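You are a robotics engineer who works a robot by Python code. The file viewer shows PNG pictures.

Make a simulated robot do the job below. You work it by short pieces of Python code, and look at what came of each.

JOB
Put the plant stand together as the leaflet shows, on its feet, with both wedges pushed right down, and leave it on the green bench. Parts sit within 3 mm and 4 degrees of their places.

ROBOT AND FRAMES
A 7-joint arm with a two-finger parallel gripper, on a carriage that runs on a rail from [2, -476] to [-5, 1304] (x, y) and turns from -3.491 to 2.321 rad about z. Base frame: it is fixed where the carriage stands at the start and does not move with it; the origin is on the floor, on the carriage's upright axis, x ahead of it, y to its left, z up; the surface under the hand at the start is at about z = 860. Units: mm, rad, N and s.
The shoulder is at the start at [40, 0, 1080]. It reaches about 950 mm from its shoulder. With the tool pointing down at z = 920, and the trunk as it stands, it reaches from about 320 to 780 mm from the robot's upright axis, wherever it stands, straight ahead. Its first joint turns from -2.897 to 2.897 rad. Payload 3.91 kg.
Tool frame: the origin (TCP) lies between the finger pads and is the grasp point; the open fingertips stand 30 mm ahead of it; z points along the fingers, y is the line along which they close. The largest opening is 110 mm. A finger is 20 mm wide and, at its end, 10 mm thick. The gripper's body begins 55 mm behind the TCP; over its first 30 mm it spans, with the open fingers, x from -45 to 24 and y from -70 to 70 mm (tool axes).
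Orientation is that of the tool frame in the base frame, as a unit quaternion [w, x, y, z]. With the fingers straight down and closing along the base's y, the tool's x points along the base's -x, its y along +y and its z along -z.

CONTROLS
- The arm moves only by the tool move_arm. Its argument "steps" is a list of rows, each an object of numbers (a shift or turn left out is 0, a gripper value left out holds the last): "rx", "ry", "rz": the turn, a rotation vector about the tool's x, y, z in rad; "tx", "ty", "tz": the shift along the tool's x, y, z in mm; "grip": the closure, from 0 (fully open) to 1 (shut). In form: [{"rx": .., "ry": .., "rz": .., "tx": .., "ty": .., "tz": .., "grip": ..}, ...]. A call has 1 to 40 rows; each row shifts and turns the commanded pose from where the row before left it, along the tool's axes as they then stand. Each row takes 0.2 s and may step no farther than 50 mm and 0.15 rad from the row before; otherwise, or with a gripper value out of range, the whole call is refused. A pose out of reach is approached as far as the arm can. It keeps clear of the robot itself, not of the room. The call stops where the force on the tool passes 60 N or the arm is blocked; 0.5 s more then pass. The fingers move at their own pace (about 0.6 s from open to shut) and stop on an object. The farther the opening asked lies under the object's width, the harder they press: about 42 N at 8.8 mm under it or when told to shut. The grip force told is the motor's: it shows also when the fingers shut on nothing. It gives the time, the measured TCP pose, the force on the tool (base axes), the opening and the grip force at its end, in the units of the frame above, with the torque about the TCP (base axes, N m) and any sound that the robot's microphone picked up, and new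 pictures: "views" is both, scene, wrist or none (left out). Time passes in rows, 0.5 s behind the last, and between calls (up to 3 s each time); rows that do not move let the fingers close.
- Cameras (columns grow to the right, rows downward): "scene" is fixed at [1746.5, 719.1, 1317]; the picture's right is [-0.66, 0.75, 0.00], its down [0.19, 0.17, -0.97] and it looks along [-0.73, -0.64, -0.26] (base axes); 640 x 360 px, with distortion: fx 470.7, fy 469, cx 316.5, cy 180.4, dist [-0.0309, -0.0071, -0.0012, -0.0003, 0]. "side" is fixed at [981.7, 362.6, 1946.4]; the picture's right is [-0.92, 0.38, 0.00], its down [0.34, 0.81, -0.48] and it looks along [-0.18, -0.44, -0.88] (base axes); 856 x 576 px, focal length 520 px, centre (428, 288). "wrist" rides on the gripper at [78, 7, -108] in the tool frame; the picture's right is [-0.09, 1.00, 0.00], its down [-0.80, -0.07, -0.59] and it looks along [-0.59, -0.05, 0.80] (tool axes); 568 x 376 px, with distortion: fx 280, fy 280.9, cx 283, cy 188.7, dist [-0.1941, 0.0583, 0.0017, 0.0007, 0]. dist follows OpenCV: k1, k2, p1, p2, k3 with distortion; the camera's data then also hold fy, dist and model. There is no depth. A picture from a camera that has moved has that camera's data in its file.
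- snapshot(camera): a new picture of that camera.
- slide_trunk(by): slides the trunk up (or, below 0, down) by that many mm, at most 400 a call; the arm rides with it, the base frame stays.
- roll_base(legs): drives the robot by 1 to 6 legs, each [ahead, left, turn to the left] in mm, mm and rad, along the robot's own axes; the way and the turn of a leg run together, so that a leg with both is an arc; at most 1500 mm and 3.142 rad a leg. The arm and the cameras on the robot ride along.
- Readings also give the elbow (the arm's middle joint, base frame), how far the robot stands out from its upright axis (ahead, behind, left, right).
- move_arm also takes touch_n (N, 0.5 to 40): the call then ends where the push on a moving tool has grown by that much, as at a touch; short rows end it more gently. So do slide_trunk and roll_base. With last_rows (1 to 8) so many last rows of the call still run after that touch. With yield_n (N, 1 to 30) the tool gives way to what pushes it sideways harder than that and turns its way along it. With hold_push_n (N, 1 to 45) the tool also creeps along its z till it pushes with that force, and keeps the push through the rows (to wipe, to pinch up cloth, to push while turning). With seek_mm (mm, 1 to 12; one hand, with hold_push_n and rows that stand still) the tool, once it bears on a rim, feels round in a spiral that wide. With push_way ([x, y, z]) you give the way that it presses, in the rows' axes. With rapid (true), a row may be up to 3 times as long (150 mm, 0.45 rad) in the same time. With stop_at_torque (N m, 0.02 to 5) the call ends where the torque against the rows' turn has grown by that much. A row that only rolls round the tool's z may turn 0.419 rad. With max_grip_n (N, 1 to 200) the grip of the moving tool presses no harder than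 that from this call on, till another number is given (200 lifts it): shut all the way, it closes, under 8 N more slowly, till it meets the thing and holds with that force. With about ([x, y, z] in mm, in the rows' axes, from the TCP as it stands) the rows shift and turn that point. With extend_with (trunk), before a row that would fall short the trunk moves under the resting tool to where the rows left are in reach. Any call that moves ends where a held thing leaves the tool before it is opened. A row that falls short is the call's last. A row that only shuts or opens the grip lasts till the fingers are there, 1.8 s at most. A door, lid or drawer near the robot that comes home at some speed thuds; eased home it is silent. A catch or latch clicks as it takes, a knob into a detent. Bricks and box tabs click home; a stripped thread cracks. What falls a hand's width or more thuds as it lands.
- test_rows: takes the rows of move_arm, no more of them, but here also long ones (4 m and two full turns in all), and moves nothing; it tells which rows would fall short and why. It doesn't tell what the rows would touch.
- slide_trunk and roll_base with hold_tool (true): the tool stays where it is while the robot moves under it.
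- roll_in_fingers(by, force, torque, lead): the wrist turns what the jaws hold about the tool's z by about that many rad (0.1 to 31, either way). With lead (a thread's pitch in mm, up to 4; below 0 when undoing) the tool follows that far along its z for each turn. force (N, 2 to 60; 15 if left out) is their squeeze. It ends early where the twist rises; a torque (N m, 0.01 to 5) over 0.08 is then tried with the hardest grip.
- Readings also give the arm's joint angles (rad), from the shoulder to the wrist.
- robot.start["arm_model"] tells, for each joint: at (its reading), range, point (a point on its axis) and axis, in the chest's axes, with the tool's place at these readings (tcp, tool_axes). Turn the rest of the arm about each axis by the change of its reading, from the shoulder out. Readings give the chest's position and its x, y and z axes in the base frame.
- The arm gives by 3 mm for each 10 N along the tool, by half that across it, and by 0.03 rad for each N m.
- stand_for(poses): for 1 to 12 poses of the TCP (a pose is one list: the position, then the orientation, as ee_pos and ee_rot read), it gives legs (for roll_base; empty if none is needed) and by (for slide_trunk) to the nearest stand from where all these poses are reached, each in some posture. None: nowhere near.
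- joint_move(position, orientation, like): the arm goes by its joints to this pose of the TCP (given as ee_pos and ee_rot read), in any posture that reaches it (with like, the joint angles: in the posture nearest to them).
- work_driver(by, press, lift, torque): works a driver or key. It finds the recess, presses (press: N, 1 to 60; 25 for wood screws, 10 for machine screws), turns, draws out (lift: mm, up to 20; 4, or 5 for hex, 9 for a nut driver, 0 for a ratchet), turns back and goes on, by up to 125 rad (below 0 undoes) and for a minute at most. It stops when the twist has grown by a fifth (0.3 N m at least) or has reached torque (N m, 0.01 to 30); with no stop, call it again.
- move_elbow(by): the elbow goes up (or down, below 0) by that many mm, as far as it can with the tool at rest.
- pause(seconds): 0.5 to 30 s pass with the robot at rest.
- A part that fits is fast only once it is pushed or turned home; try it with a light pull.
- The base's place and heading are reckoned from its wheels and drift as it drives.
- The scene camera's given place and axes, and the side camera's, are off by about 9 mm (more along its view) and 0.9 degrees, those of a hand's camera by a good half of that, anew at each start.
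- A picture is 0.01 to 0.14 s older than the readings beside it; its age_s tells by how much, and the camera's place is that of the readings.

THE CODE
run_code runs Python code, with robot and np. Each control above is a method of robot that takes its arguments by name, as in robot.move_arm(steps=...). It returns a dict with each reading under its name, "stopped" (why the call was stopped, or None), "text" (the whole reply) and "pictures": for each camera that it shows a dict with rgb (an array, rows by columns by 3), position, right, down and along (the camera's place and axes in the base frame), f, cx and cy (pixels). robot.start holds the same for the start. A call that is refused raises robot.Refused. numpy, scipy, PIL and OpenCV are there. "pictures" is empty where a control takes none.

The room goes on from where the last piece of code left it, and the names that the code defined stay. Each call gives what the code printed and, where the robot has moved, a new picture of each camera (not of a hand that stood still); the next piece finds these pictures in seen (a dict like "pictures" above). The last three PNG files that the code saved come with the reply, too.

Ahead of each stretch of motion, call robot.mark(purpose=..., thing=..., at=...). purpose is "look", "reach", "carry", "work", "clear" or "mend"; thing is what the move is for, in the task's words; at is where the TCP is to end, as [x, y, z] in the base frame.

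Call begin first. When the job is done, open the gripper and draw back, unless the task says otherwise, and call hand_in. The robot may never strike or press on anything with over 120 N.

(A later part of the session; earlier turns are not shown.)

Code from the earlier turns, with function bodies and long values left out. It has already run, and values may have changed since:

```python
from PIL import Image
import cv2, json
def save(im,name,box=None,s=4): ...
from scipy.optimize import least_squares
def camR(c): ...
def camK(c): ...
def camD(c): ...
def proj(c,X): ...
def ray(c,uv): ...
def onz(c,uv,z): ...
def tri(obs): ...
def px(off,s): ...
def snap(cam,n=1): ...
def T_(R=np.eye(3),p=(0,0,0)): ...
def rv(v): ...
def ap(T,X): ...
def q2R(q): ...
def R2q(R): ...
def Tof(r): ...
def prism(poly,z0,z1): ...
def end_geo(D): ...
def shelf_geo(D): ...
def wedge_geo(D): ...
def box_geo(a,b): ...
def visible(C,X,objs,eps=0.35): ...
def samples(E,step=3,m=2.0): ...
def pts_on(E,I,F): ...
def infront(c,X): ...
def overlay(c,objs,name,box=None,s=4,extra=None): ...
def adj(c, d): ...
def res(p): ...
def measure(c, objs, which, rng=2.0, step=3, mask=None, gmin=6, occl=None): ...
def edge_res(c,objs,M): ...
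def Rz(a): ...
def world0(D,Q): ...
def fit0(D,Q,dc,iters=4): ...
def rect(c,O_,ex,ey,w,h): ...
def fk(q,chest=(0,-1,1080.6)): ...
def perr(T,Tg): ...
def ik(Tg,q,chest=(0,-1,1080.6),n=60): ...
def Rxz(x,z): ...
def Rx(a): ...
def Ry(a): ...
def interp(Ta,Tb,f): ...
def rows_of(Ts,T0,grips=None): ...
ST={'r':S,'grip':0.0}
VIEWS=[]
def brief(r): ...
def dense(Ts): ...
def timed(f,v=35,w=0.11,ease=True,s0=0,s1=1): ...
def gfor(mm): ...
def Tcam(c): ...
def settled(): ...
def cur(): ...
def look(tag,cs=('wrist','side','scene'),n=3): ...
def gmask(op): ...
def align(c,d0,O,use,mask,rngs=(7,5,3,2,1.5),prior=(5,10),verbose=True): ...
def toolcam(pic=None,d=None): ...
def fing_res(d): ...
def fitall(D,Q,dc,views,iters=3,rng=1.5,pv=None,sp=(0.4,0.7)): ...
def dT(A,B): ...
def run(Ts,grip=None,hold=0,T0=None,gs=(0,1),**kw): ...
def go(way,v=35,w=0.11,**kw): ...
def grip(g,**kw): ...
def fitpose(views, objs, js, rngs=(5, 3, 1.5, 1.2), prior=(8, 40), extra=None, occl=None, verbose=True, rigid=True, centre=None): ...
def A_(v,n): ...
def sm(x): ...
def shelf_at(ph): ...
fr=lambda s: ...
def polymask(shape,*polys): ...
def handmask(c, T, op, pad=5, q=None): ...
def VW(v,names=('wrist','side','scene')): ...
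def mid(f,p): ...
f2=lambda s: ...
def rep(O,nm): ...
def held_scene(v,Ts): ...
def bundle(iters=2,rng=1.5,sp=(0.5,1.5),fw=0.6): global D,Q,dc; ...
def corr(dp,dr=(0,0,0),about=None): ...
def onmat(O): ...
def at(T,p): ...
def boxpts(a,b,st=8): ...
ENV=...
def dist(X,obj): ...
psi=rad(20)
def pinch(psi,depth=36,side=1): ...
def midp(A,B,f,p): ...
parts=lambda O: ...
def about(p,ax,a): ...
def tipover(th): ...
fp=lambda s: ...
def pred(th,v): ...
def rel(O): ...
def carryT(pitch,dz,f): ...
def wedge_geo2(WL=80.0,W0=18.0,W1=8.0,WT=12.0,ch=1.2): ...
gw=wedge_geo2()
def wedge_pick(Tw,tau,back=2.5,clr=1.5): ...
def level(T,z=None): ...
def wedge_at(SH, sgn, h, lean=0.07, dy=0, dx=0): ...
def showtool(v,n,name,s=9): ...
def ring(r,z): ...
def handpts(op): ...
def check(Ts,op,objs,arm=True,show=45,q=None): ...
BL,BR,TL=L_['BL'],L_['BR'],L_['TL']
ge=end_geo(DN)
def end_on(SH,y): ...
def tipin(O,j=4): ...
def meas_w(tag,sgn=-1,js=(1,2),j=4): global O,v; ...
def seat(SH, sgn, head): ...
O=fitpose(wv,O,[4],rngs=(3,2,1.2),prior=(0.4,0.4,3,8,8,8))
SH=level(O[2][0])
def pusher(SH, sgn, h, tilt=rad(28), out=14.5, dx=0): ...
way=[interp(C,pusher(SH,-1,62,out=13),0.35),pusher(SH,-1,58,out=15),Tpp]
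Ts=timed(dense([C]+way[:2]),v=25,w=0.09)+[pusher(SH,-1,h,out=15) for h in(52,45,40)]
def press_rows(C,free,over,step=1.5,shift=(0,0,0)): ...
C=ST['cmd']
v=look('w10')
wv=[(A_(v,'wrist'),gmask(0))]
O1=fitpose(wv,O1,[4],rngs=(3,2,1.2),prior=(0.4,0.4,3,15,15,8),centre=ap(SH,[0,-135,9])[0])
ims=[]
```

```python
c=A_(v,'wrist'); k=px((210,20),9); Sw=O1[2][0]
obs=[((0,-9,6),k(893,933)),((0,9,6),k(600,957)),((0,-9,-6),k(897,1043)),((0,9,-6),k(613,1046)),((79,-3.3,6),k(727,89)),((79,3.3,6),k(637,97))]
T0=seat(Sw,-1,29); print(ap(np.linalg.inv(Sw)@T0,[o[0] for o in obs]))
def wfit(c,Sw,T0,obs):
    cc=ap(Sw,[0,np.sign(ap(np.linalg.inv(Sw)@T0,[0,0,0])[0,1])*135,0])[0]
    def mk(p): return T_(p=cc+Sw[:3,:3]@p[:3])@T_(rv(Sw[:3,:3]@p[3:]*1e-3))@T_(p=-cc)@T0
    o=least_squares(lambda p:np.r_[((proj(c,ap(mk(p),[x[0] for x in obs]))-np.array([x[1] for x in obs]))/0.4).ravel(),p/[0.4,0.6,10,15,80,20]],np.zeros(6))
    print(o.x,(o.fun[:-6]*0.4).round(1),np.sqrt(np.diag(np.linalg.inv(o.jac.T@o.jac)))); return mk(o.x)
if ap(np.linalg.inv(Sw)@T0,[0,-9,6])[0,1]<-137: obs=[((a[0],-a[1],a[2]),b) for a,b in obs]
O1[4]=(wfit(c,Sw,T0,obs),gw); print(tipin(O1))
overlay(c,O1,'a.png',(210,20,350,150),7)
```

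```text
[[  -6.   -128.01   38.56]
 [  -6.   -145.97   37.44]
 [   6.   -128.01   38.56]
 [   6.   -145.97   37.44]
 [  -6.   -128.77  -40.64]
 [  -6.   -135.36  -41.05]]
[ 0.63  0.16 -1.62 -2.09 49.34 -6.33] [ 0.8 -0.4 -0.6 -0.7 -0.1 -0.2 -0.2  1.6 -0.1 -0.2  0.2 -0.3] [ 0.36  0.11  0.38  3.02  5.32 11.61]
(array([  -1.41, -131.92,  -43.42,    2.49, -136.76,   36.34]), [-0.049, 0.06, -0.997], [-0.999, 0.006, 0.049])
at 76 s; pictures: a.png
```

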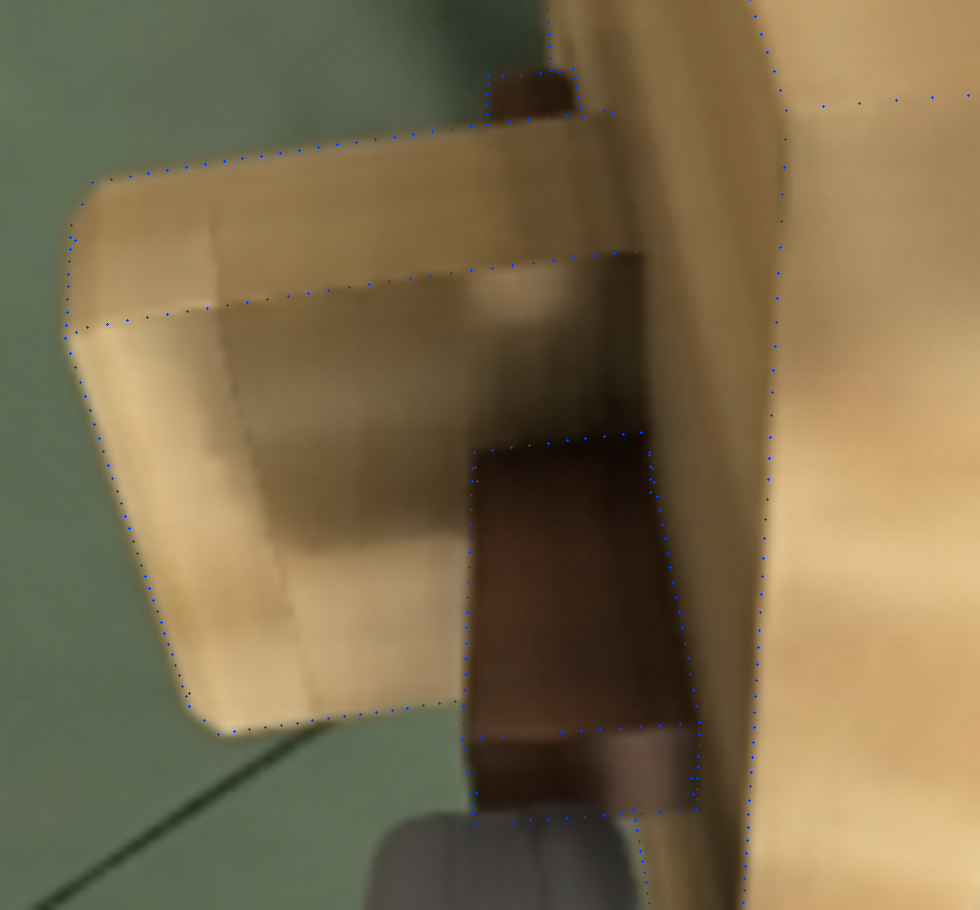

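```python
exL=BR-BL; eyL=BL-TL
def leafcrop(tag,cam,u0,u1,v0,v1,ppm=7):
    x=[u for u in VIEWS if u['tag']==tag][0]; w=int((u1-u0)*np.linalg.norm(exL)*ppm); h=int((v1-v0)*np.linalg.norm(eyL)*ppm)
    return rect(A_(x,cam),TL+exL*u0+eyL*v0,exL*(u1-u0),eyL*(v1-v0),w,h)
ims=[leafcrop(t_,'wrist',0.46,0.61,0.67,0.99,9) for t_ in('a1','a2')]
Image.fromarray(np.hstack(ims)).save('a.png')
ims=[leafcrop(t_,'wrist',0.25,0.62,0.55,0.99,6) for t_ in('start',)]
Image.fromarray(np.hstack(ims)).save('b.png')
x=[u for u in VIEWS if u['tag']=='a1'][0]; save(x['wrist']['rgb'],'c.png',(0,100,90,190),12)
```

```text
at 76 s; pictures: a.png, b.png, c.png
```

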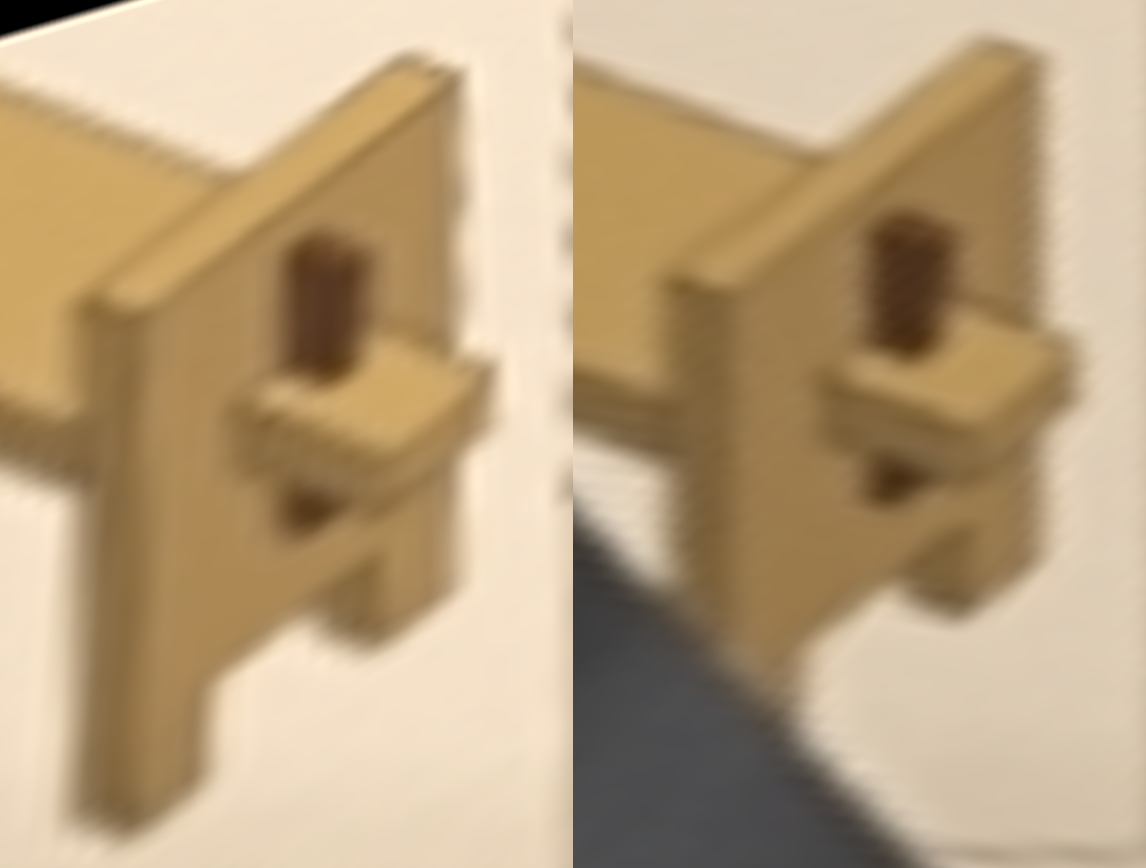

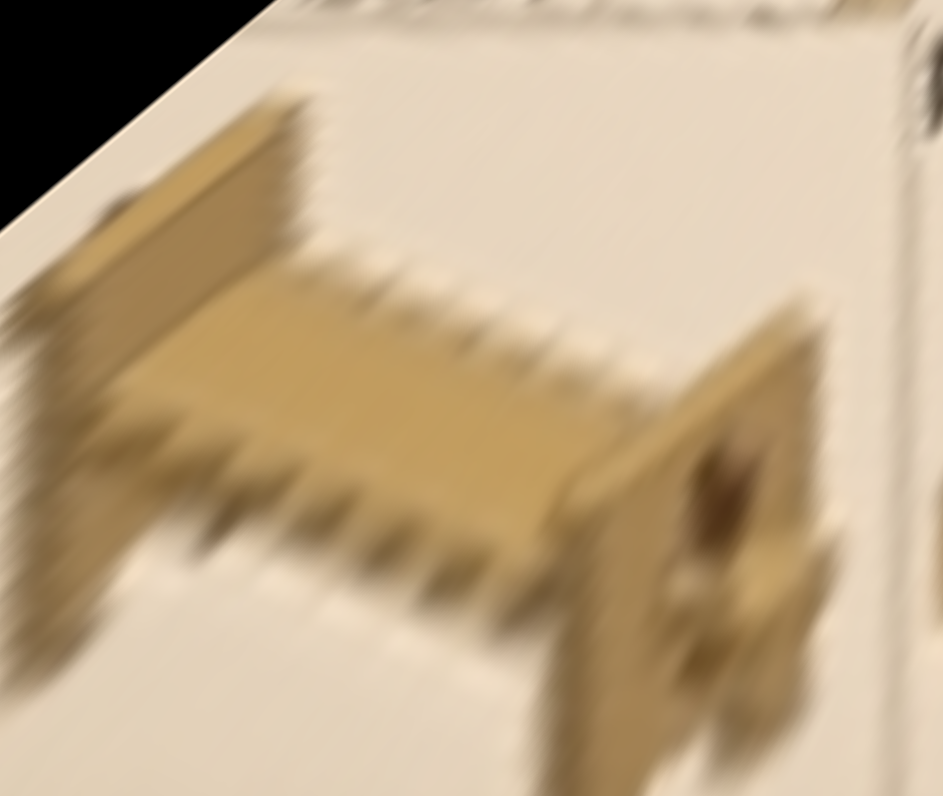

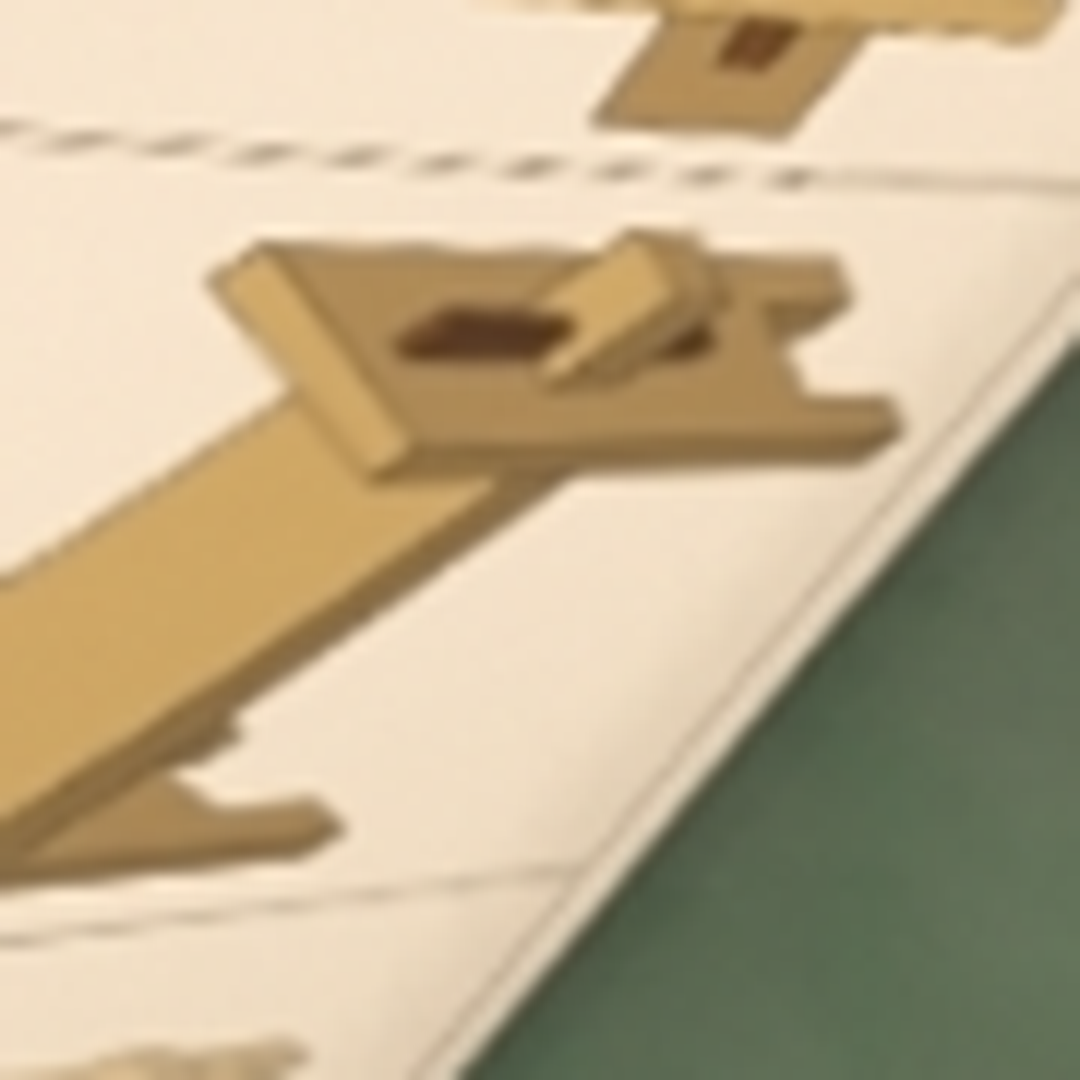

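```python
C=ST['cmd']
r=run([T_(p=SH[:3,:3]@[-d,0,0.25*d])@C for d in(1.5,3,4.2)],hold=2)
def wedge_look(tag,sgn,j,js,box=(210,20,350,150)):
    global v,wv,O1
    v=look(tag,cs=('wrist',)); wv=[(A_(v,'wrist'),gmask(v['open']))]; cc=ap(O1[2][0],[0,sgn*135,9])[0]
    O1=fitpose(wv,O1,js,rngs=(4,3,2,1.2),prior=(3,3,2,8,8,8),centre=cc)
    O1=fitpose(wv,O1,[j],rngs=(4,3,2,1.2),prior=(0.5,0.5,4,35,35,8),centre=cc); print(tipin(O1,j))
    print('finger edge in shelf',ap(np.linalg.inv(O1[2][0])@v['T'],[[10,0,30]]))
    overlay(A_(v,'wrist'),O1,'a.png',box,9)
wedge_look('w11',-1,4,[1,2,4])
```

```text
t 77.6 pos [ 581.7 -522.9 1021.6] x [-0.705, 0.521, -0.482] z [0.43, -0.226, -0.874] F [3.3, -2.2, 10.7] M [-0.08, -0.14, 0.0] open 0.0 32.6 
  q [0.796, 0.853, -0.03, 1.107, 0.272, 0.714, -0.356] elbow [254.3, -223.1, 1302.2] chest [-0.5, 0.2, 1081.0] stopped None
  | mean force: [3.28, -2.18, 9.97]
  | joints allow a turn about the tool's z of: [3.665, -3.142]
  rows 5 settled [ 580.42 -523.95 1020.52] minus target [ -1.32  -1.26   5.66  -5.6  -11.18  -2.09]
fitpose [-0.65 -0.67 -0.21 -2.69 -1.76 -1.06] n [216] rms 0.15 sd [0.08 0.06 0.09 0.91 0.73 0.58]
fitpose [-0.39  0.22 -0.13 -2.85  3.    0.85] n [28] rms 0.13 sd [0.41 0.26 0.5  4.56 6.79 7.88]
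(array([  -1.91, -132.17,  -43.55,    2.07, -136.68,   36.22]), [-0.05, 0.056, -0.997], [-0.999, 0.006, 0.05])
finger edge in shelf [[   1.33 -144.29   37.54]]
at 78 s; pictures: scene, wrist, side, a.png
```

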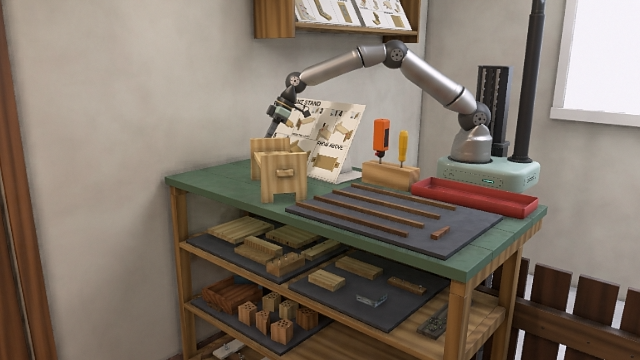

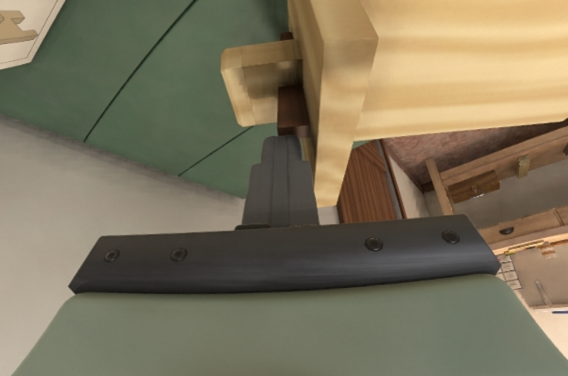

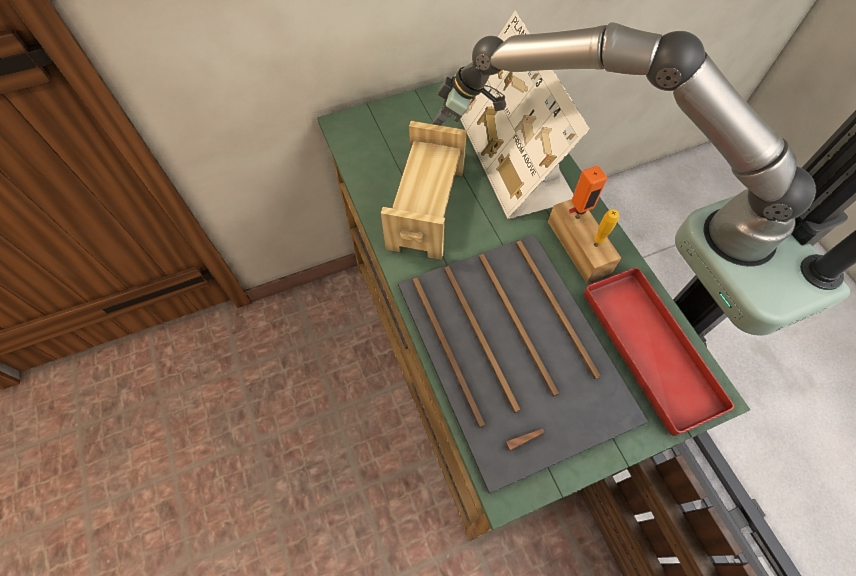

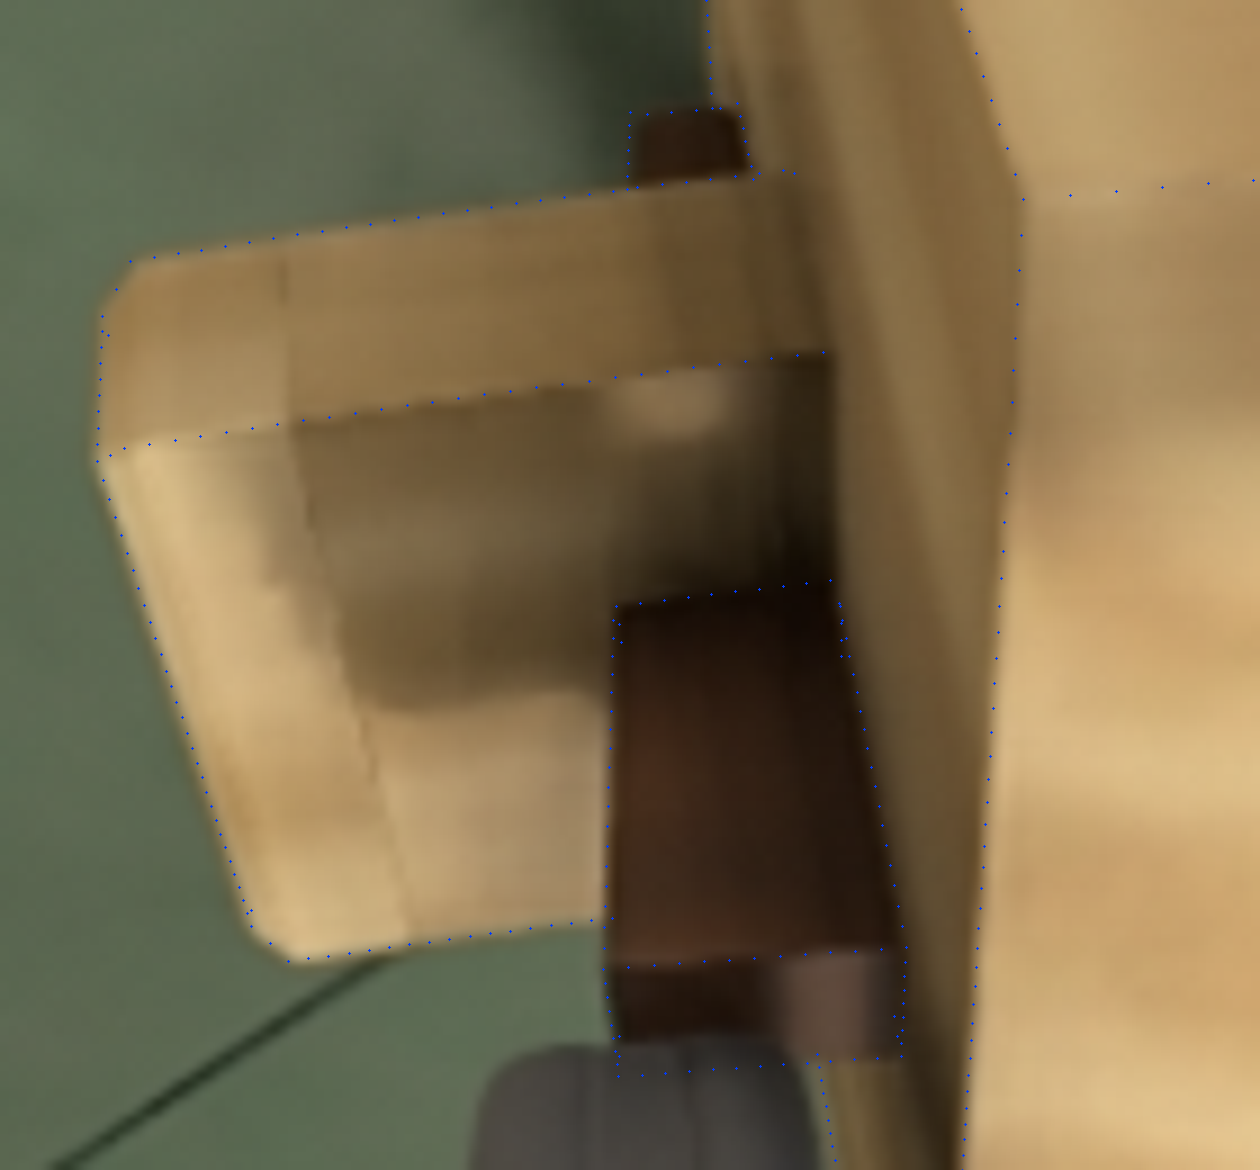

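```python
r=go([pusher(SH,-1,38,out=16,dx=0.5)],v=6)
wedge_look('w12',-1,4,[1,2,4])
```

```text
t 78.7 pos [ 580.3 -523.5 1030.9] x [-0.712, 0.525, -0.467] z [0.417, -0.219, -0.882] F [0.1, 0.0, 0.3] M [-0.03, 0.01, 0.03] open 0.0 32.9 
  q [0.792, 0.846, -0.037, 1.087, 0.265, 0.754, -0.344] elbow [252.3, -221.0, 1303.2] chest [-0.2, -0.1, 1080.8] stopped None
  | joints allow a turn about the tool's z of: [3.665, -3.142]
  rows 4 settled [ 580.77 -522.5  1030.68] minus target [-1.64  0.73 -0.62  5.61 -0.43 -1.15]
fitpose [ 1.38  0.66  0.11  0.62 -1.72  0.8 ] n [216] rms 0.14 sd [0.08 0.05 0.1  0.96 0.86 0.52]
fitpose [-0.06  0.04 -0.14 -1.59 -0.43 -1.04] n [29] rms 0.11 sd [0.33 0.21 0.39 4.3  5.99 7.83]
(array([  -1.91, -132.23,  -43.7 ,    1.97, -136.66,   36.09]), [-0.048, 0.055, -0.997], [-0.999, 0.007, 0.049])
finger edge in shelf [[  -0.42 -144.06   47.54]]
at 79 s; pictures: scene, wrist, side, a.png
```

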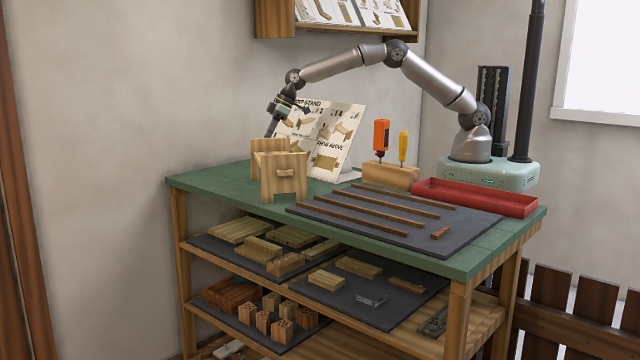

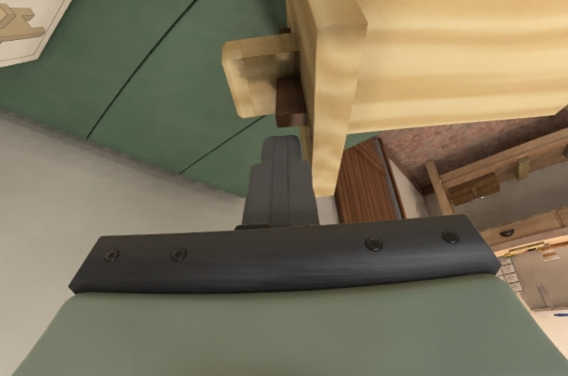

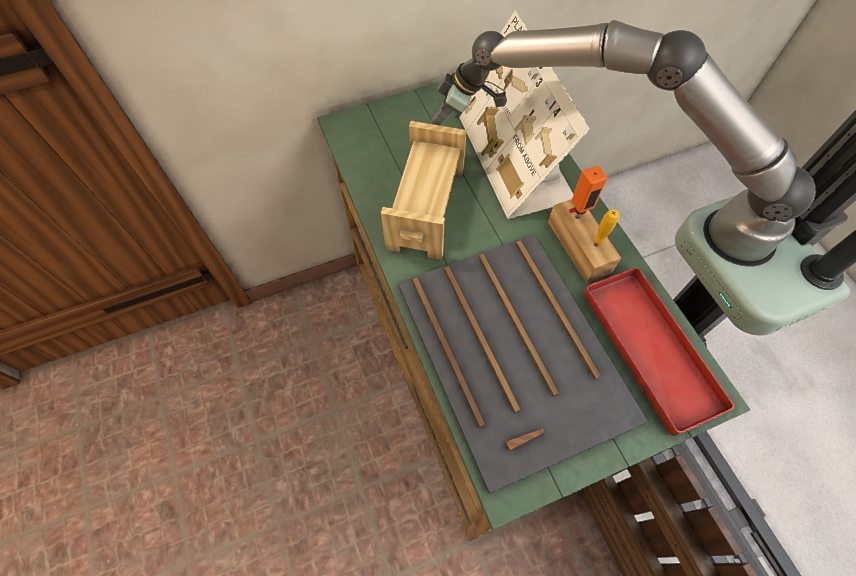

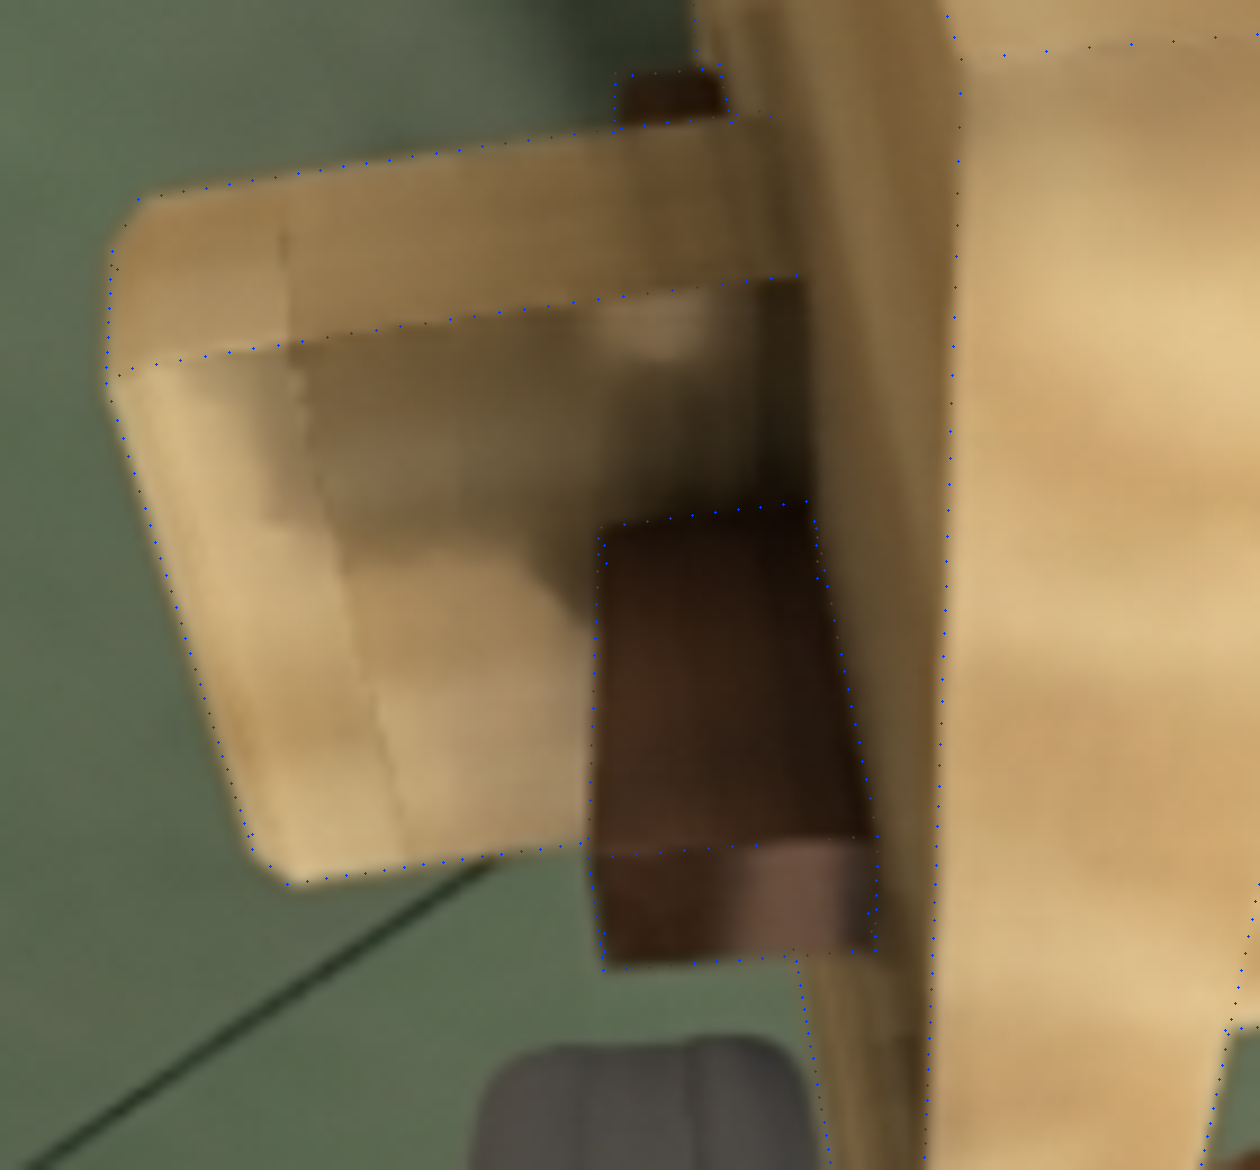

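```python
# fit an affine view of the finished stand to the leaflet drawing, as seen in the wrist pictures
def leafpix(tag,U):  # U: leaflet coords (0..1)
    x=[u for u in VIEWS if u['tag']==tag][0]; return proj(A_(x,'wrist'),TL+U[:,:1]*exL+U[:,1:]*eyL)
def stand_faces(head,dz=0):
    F=[]
    def prismF(poly,ax,a,b,col):
        def P3(p,w): return {'y':(p[0],w,p[1]),'x':(w,p[0],p[1]),'z':(p[0],p[1],w)}[ax]
        return [(np.array([P3(p,w) for p in poly],float),col) for w in(a,b)]+[(np.array([P3(p,a),P3(q_,a),P3(q_,b),P3(p,b)],float),col) for p,q_ in zip(poly,poly[1:]+poly[:1])]
    o=[(-70,-94.3),(-35,-94.3),(-35,-66.3),(35,-66.3),(35,-94.3),(70,-94.3),(70,55.7),(-70,55.7)]
    wd=ap(seat(np.eye(4),1,head),[(0,-9,0),(0,9,0),(80,4,0),(80,-4,0)])[:,1:]; wd=[tuple(p) for p in wd]
    def clipz(poly,z,up):
        out=[]
        for p,q_ in zip(poly,poly[1:]+poly[:1]):
            ip=(p[1]>=z)==up; iq=(q_[1]>=z)==up
            if ip: out.append(p)
            if ip!=iq: t=(z-p[1])/(q_[1]-p[1]); out.append((p[0]+t*(q_[0]-p[0]),z))
        return out
    return [prismF([(-60,-110),(60,-110),(60,110),(-60,110)],'z',-9,9,0),prismF(o,'y',110,128,0),prismF(clipz(wd,-9,False),'x',-6,6,1),prismF([(-25,128),(25,128),(25,172),(-25,172)],'z',-9,9,0),prismF(clipz(wd,9,True),'x',-6,6,1)]
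def render_leaf(tag,Aff,head,cols,box,ss=8,blur=0.6,line=0.0):
    w,h=(box[2]-box[0])*ss,(box[3]-box[1])*ss; I=np.zeros((h,w,3),np.float32)+cols['bg']
    for body in stand_faces(head):
        cen=np.vstack([f for f,c in body]).mean(0); dr=[]
        for f,c in body:
            n=np.zeros(3)
            for p,q_ in zip(f,np.roll(f,-1,0)): n+=np.cross(p,q_)
            n/=np.linalg.norm(n); k=int(abs(n).argmax()); dr.append(((f.mean(0)*[1,1,1])@np.array([1,1.0,1]),k,f,c))
        # side faces first, then the facing ones
        order=sorted(dr,key=lambda d:(len(d[2])>4 and d[2][:,1].mean()>cen[1],d[0]))
        for _,k,f,c in order:
            u=(leafpix(tag,np.c_[f,np.ones(len(f))]@Aff)+0.5-box[:2])*ss-0.5
            cv2.fillPoly(I,[np.round(u*16).astype(np.int32)],[float(z) for z in cols[('w' if c else 'p')+'xyz'[k]]],cv2.LINE_8,4)
    I=cv2.GaussianBlur(I,(0,0),blur*ss); return I.reshape(h//ss,ss,w//ss,ss,3).mean((1,3))
# starting guess from corners picked in the rectified a1 crop (x toward the viewer's left-front)
def cropU(p): return np.c_[0.46+np.array(p)[:,0]/573*0.15,0.67+np.array(p)[:,1]/868*0.32]
X3=np.array([(70,128,55.7),(70,128,-94.3),(-70,128,55.7),(-70,128,-94.3),(70,110,55.7),(-70,110,55.7),(25,172,9),(-25,172,9)],float)
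Aff=np.linalg.lstsq(np.c_[X3,np.ones(8)],cropU([(150,312),(132,840),(462,72),(455,587),(85,292),(408,52),(385,452),(495,368)]),rcond=None)[0]
x=[u for u in VIEWS if u['tag']=='a1'][0]; u=leafpix('a1',np.c_[X3,np.ones(8)]@Aff); box=(int(u[:,0].min()-4),int(u[:,1].min()-4),int(u[:,0].max()+5),int(u[:,1].max()+5)); print(box)
im=x['wrist']['f32'][box[1]:box[3],box[0]:box[2]]
cols=dict(bg=np.array([248,230,205.]),px=[140,112,68],py=[175,140,88],pz=[208,168,100],wx=[85,52,36],wy=[95,58,40],wz=[115,72,45])
R_=render_leaf('a1',Aff,31,cols,box)
Image.fromarray(np.clip(np.vstack([im,R_]),0,255).astype(np.uint8)).resize(((box[2]-box[0])*14,(box[3]-box[1])*28),Image.BICUBIC).save('a.png')
```

```text
(12, 114, 79, 144)
at 79 s; pictures: a.png
```

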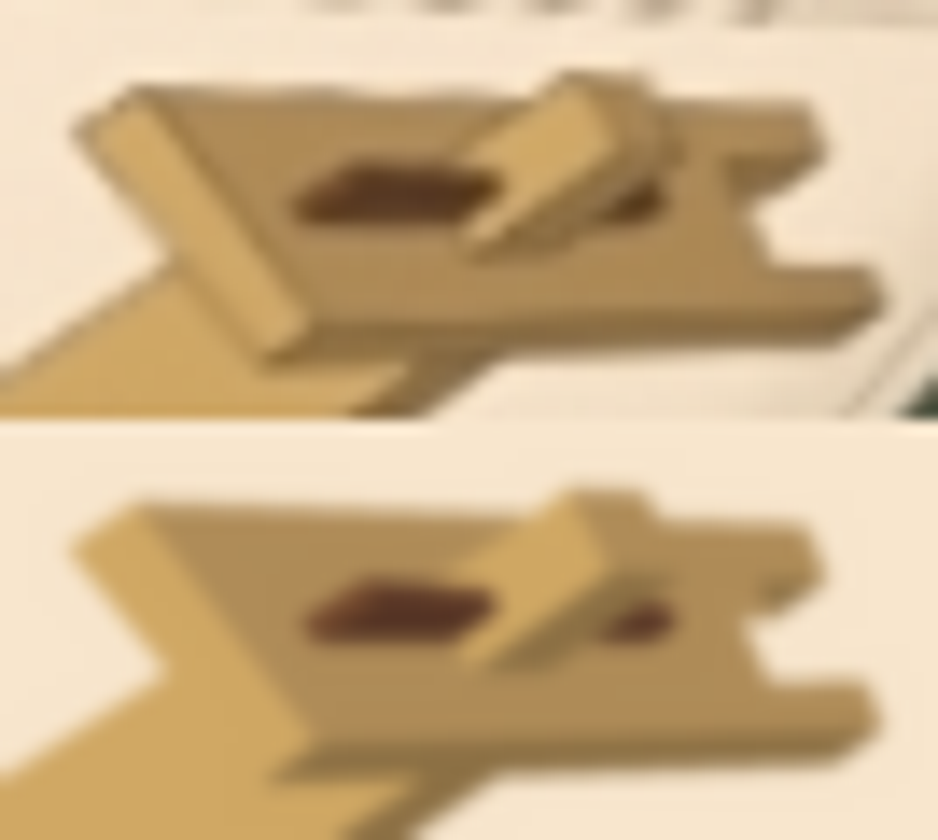

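```python
def render_lab(tag,Aff,head,box,ss=10,blur=0.6,lw=3):
    w,h=(box[2]-box[0])*ss,(box[3]-box[1])*ss; I=np.zeros((h,w),np.uint8)
    for bi,body in enumerate(stand_faces(head)):
        dr=[]
        for fi,(f,c) in enumerate(body):
            n=np.zeros(3)
            for p,q_ in zip(f,np.roll(f,-1,0)): n+=np.cross(p,q_)
            k=int(abs(n).argmax()); dr.append((fi==1,f.mean(0).sum() if fi>1 else -1e9,k,f,c))
        for _,_,k,f,c in sorted(dr,key=lambda d:(d[0],d[1])):
            u=np.round(((leafpix(tag,np.c_[f,np.ones(len(f))]@Aff)+0.5-box[:2])*ss-0.5)*16).astype(np.int32)
            cv2.fillPoly(I,[u],1+k+3*c,cv2.LINE_8,4); cv2.polylines(I,[u],True,7+c,lw,cv2.LINE_8,4)
    return np.stack([cv2.GaussianBlur((I==l).astype(np.float32),(0,0),blur*ss).reshape(h//ss,ss,w//ss,ss).mean((1,3)) for l in range(9)],-1)
def leaf_fit(tag,Aff0,heads):
    x=[u for u in VIEWS if u['tag']==tag][0]; K=np.c_[X3[[0,1,2,4]],np.ones(4)]; U0=K@Aff0
    u=leafpix(tag,np.c_[X3,np.ones(8)]@Aff0); box=(max(0,int(u[:,0].min()-3)),int(u[:,1].min()-3),int(u[:,0].max()+4),int(u[:,1].max()+4))
    im=x['wrist']['f32'][box[1]:box[3],box[0]:box[2]]; ok=~gmask(x['open'])[box[1]:box[3],box[0]:box[2]] if tag=='zz' else np.ones(im.shape[:2],bool)
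    L0=render_lab(tag,Aff0,32,box,blur=1.3); ok&=L0[...,0]<0.97; ok&=(im[...,0]>im[...,2]+12)
    def res(p,ret=False):
        A=np.linalg.solve(K,U0+p[:8].reshape(4,2)*1e-3); L=render_lab(tag,A,p[8],box,blur=p[9]/10)
        cs=np.linalg.solve(L[ok].T@L[ok]+0.02*np.eye(9),L[ok].T@im[ok]+0.02*np.array([cols['bg'],cols['px'],cols['py'],cols['pz'],cols['wx'],cols['wy'],cols['wz'],[90,70,40],[50,30,20]]))
        if ret: return L@cs
        return (L[ok]@cs-im[ok]).ravel()/4
    out=[]
    for h0 in heads:
        p=np.r_[np.zeros(8),h0,5.]
        for it in range(8):
            r0=res(p); J=np.array([(res(p+e)-res(p-e))/(2*e.sum()) for e in np.diag([.5]*8+[.8,.4])]).T; w=1/np.sqrt(1+(r0/2)**2)
            p=p-np.linalg.lstsq(J*w[:,None],r0*w,rcond=None)[0]
        out.append(p); print(tag,'head',p[8].round(2),'blur',p[9].round(1),'rms',(res(p).std()*4).round(2),p[:8])
    return np.vstack([im,res(p,True)])
a1=leaf_fit('a1',Aff,[27,35]); a2=leaf_fit('a2',Aff+np.array([[0,0],[0,0],[0,0],[0.003,-0.008]]),[27,35])
for n_,z in(('a.png',a1),('b.png',a2)): Image.fromarray(np.clip(z,0,255).astype(np.uint8)).resize((z.shape[1]*12,z.shape[0]*12),Image.BICUBIC).save(n_)
```

```text
a1 head 33.7 blur 5.5 rms 5.8 [-1.35  1.76 -0.04  0.18 -2.55  2.91 -1.24  2.37]
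a1 head 33.59 blur 5.5 rms 5.77 [-1.39  1.66 -0.21  0.51 -2.46  2.73 -1.23  2.29]
a2 head 33.85 blur 5.7 rms 14.07 [-0.2   1.53  1.8  -5.5  -2.77  3.88  0.3   2.  ]
a2 head 33.97 blur 5.7 rms 14.07 [-0.13  1.59  1.81 -5.57 -2.69  4.07  0.36  2.05]
at 79 s; pictures: a.png, b.png
```

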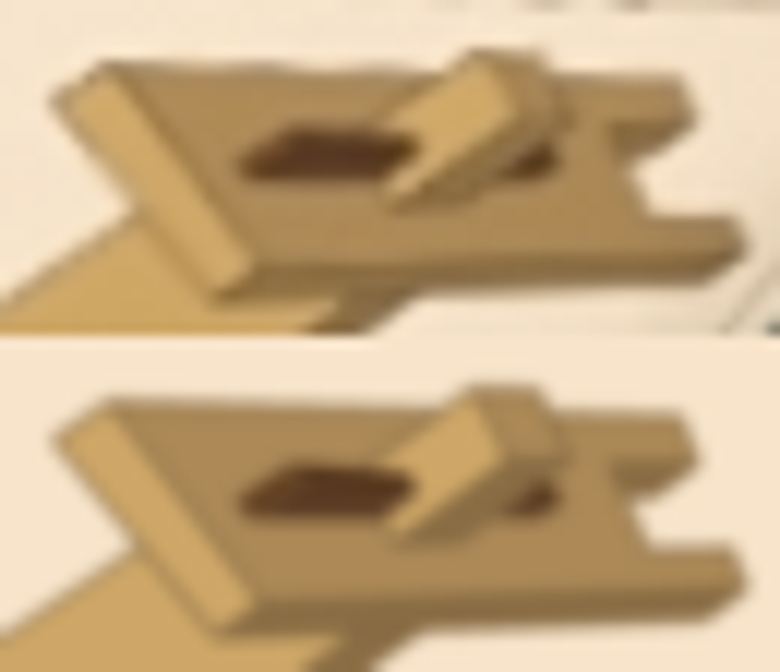

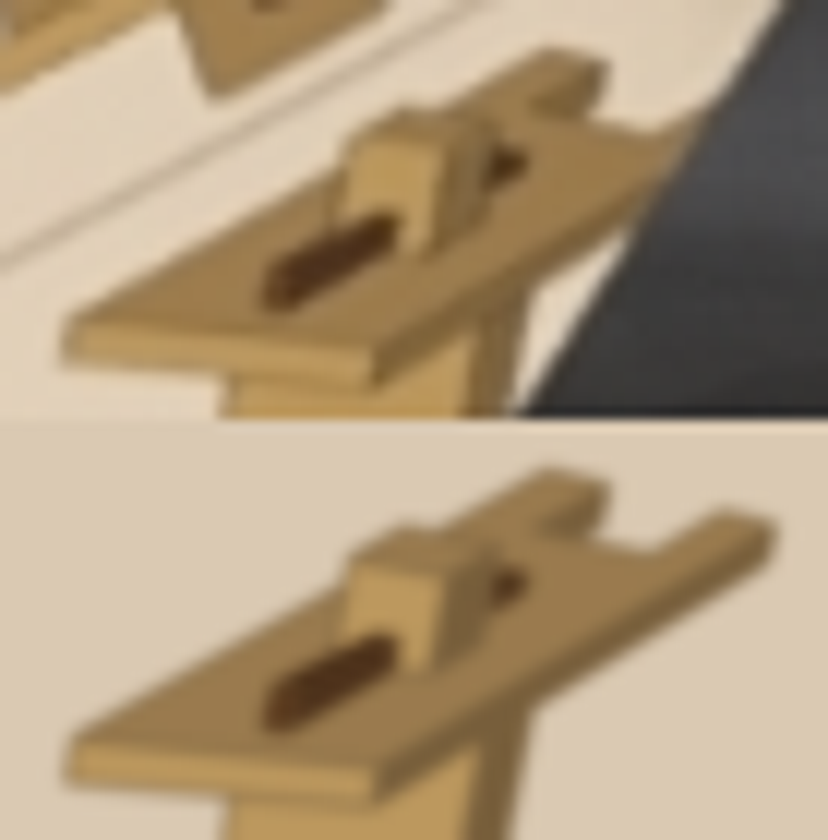

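```python
O=list(O1); W1rel=np.linalg.inv(O[2][0])@O[4][0]
SH=level(O[2][0],953.5); SH[:2,3]+=(ap(O[2][0],[0,-135,0])[0]-ap(SH,[0,-135,0])[0])[:2]; print(SH[:3,3],SH[:3,0].round(4).tolist())
O[0]=(end_on(SH,147),ge)
PF=pinch(psi,depth=33); Tp=O[0][0]@PF; Tpre=Tp@T_(p=(0,0,-52))
C=ST['cmd']
way=[at(C,C[:3,3]+[-3,0,26]),midp(C,Tpre,0.35,ap(SH,[-12,-90,122])[0]),midp(C,Tpre,0.85,ap(SH,[-20,100,122])[0]),Tpre]
f=dense([C]+way); Ts=[f(s) for s in np.linspace(0,1,40)]
check(Ts,40*np.clip((np.linspace(0,1,40)-0.25)/0.5,0,1),{**ENV,**parts(O)},show=30)
robot.mark(purpose='reach',thing='second end board (top edge)',at=[float(x) for x in Tp[:3,3]])
r=run(timed(f,v=32),grip=gfor(40),gs=(0.3,0.8))
v=look('f1'); wv=[(A_(v,'wrist'),gmask(v['open']))]
O=fitpose(wv,O,[0],rngs=(5,3,2,1.2),prior=(3,3,1.5,8,8,15),centre=ap(SH,[0,147,0])[0]); O=fitpose(wv,O,[2],rngs=(4,3,2,1.2),prior=(3,3,1.5,4,4,8),centre=ap(SH,[0,147,0])[0]); rel(O)
overlay(A_(v,'wrist'),O,'a.png',(0,0,460,240),3.2)
```

```text
[ 668.52 -405.34  953.5 ] [0.8228, -0.5684, 0.0]
{'fingers-A': (16.5, 39), 'fingers-B': (5.5, 0), 'fingers-w2': (12.4, 0)} of 40 reach 697 q [ 0.35  0.89 -0.01  0.92 -0.1   1.    0.29]
t 81.7 pos [ 732.  -272.8 1051.7] x [-0.769, 0.536, -0.347] z [0.284, -0.199, -0.938] F [-0.1, 0.3, 0.1] M [-0.01, 0.02, -0.04] open 39.9 0.0 
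  q [0.264, 0.885, -0.194, 0.935, 0.077, 0.986, 0.215] elbow [345.5, -89.2, 1293.5] chest [-0.0, -0.1, 1080.9] stopped None
  | joints allow a turn about the tool's z of: [3.142, -3.491]
  rows 12 settled [ 731.77 -273.06 1050.28] minus target [-2.17 -1.19 -2.81 -1.17 -1.31 -6.46]
fitpose [-0.25 -0.98 -2.38 -1.76  0.26 -0.47] n [116] rms 0.18 sd [0.18 0.17 0.2  1.9  1.8  0.63]
fitpose [-0.62 -1.38 -1.43 -1.06 -3.41 -1.48] n [230] rms 0.16 sd [0.07 0.09 0.16 0.89 1.9  0.78]
E mortise centre in shelf [   1.82 -117.25    0.72] tilt [-7.23 -1.1  -4.98] feet [ 602.63 -504.58  856.95]
F mortise centre in shelf [  0.07 147.53  -0.29] tilt [-4.9   3.28  1.  ] feet [ 751.8  -285.54  856.82]
shelf [ 667.73 -406.6   950.75] [0.5696, 0.8219, 0.0033] [0.8219, -0.5696, 0.0041]
at 82 s; pictures: scene, wrist, side, a.png
```

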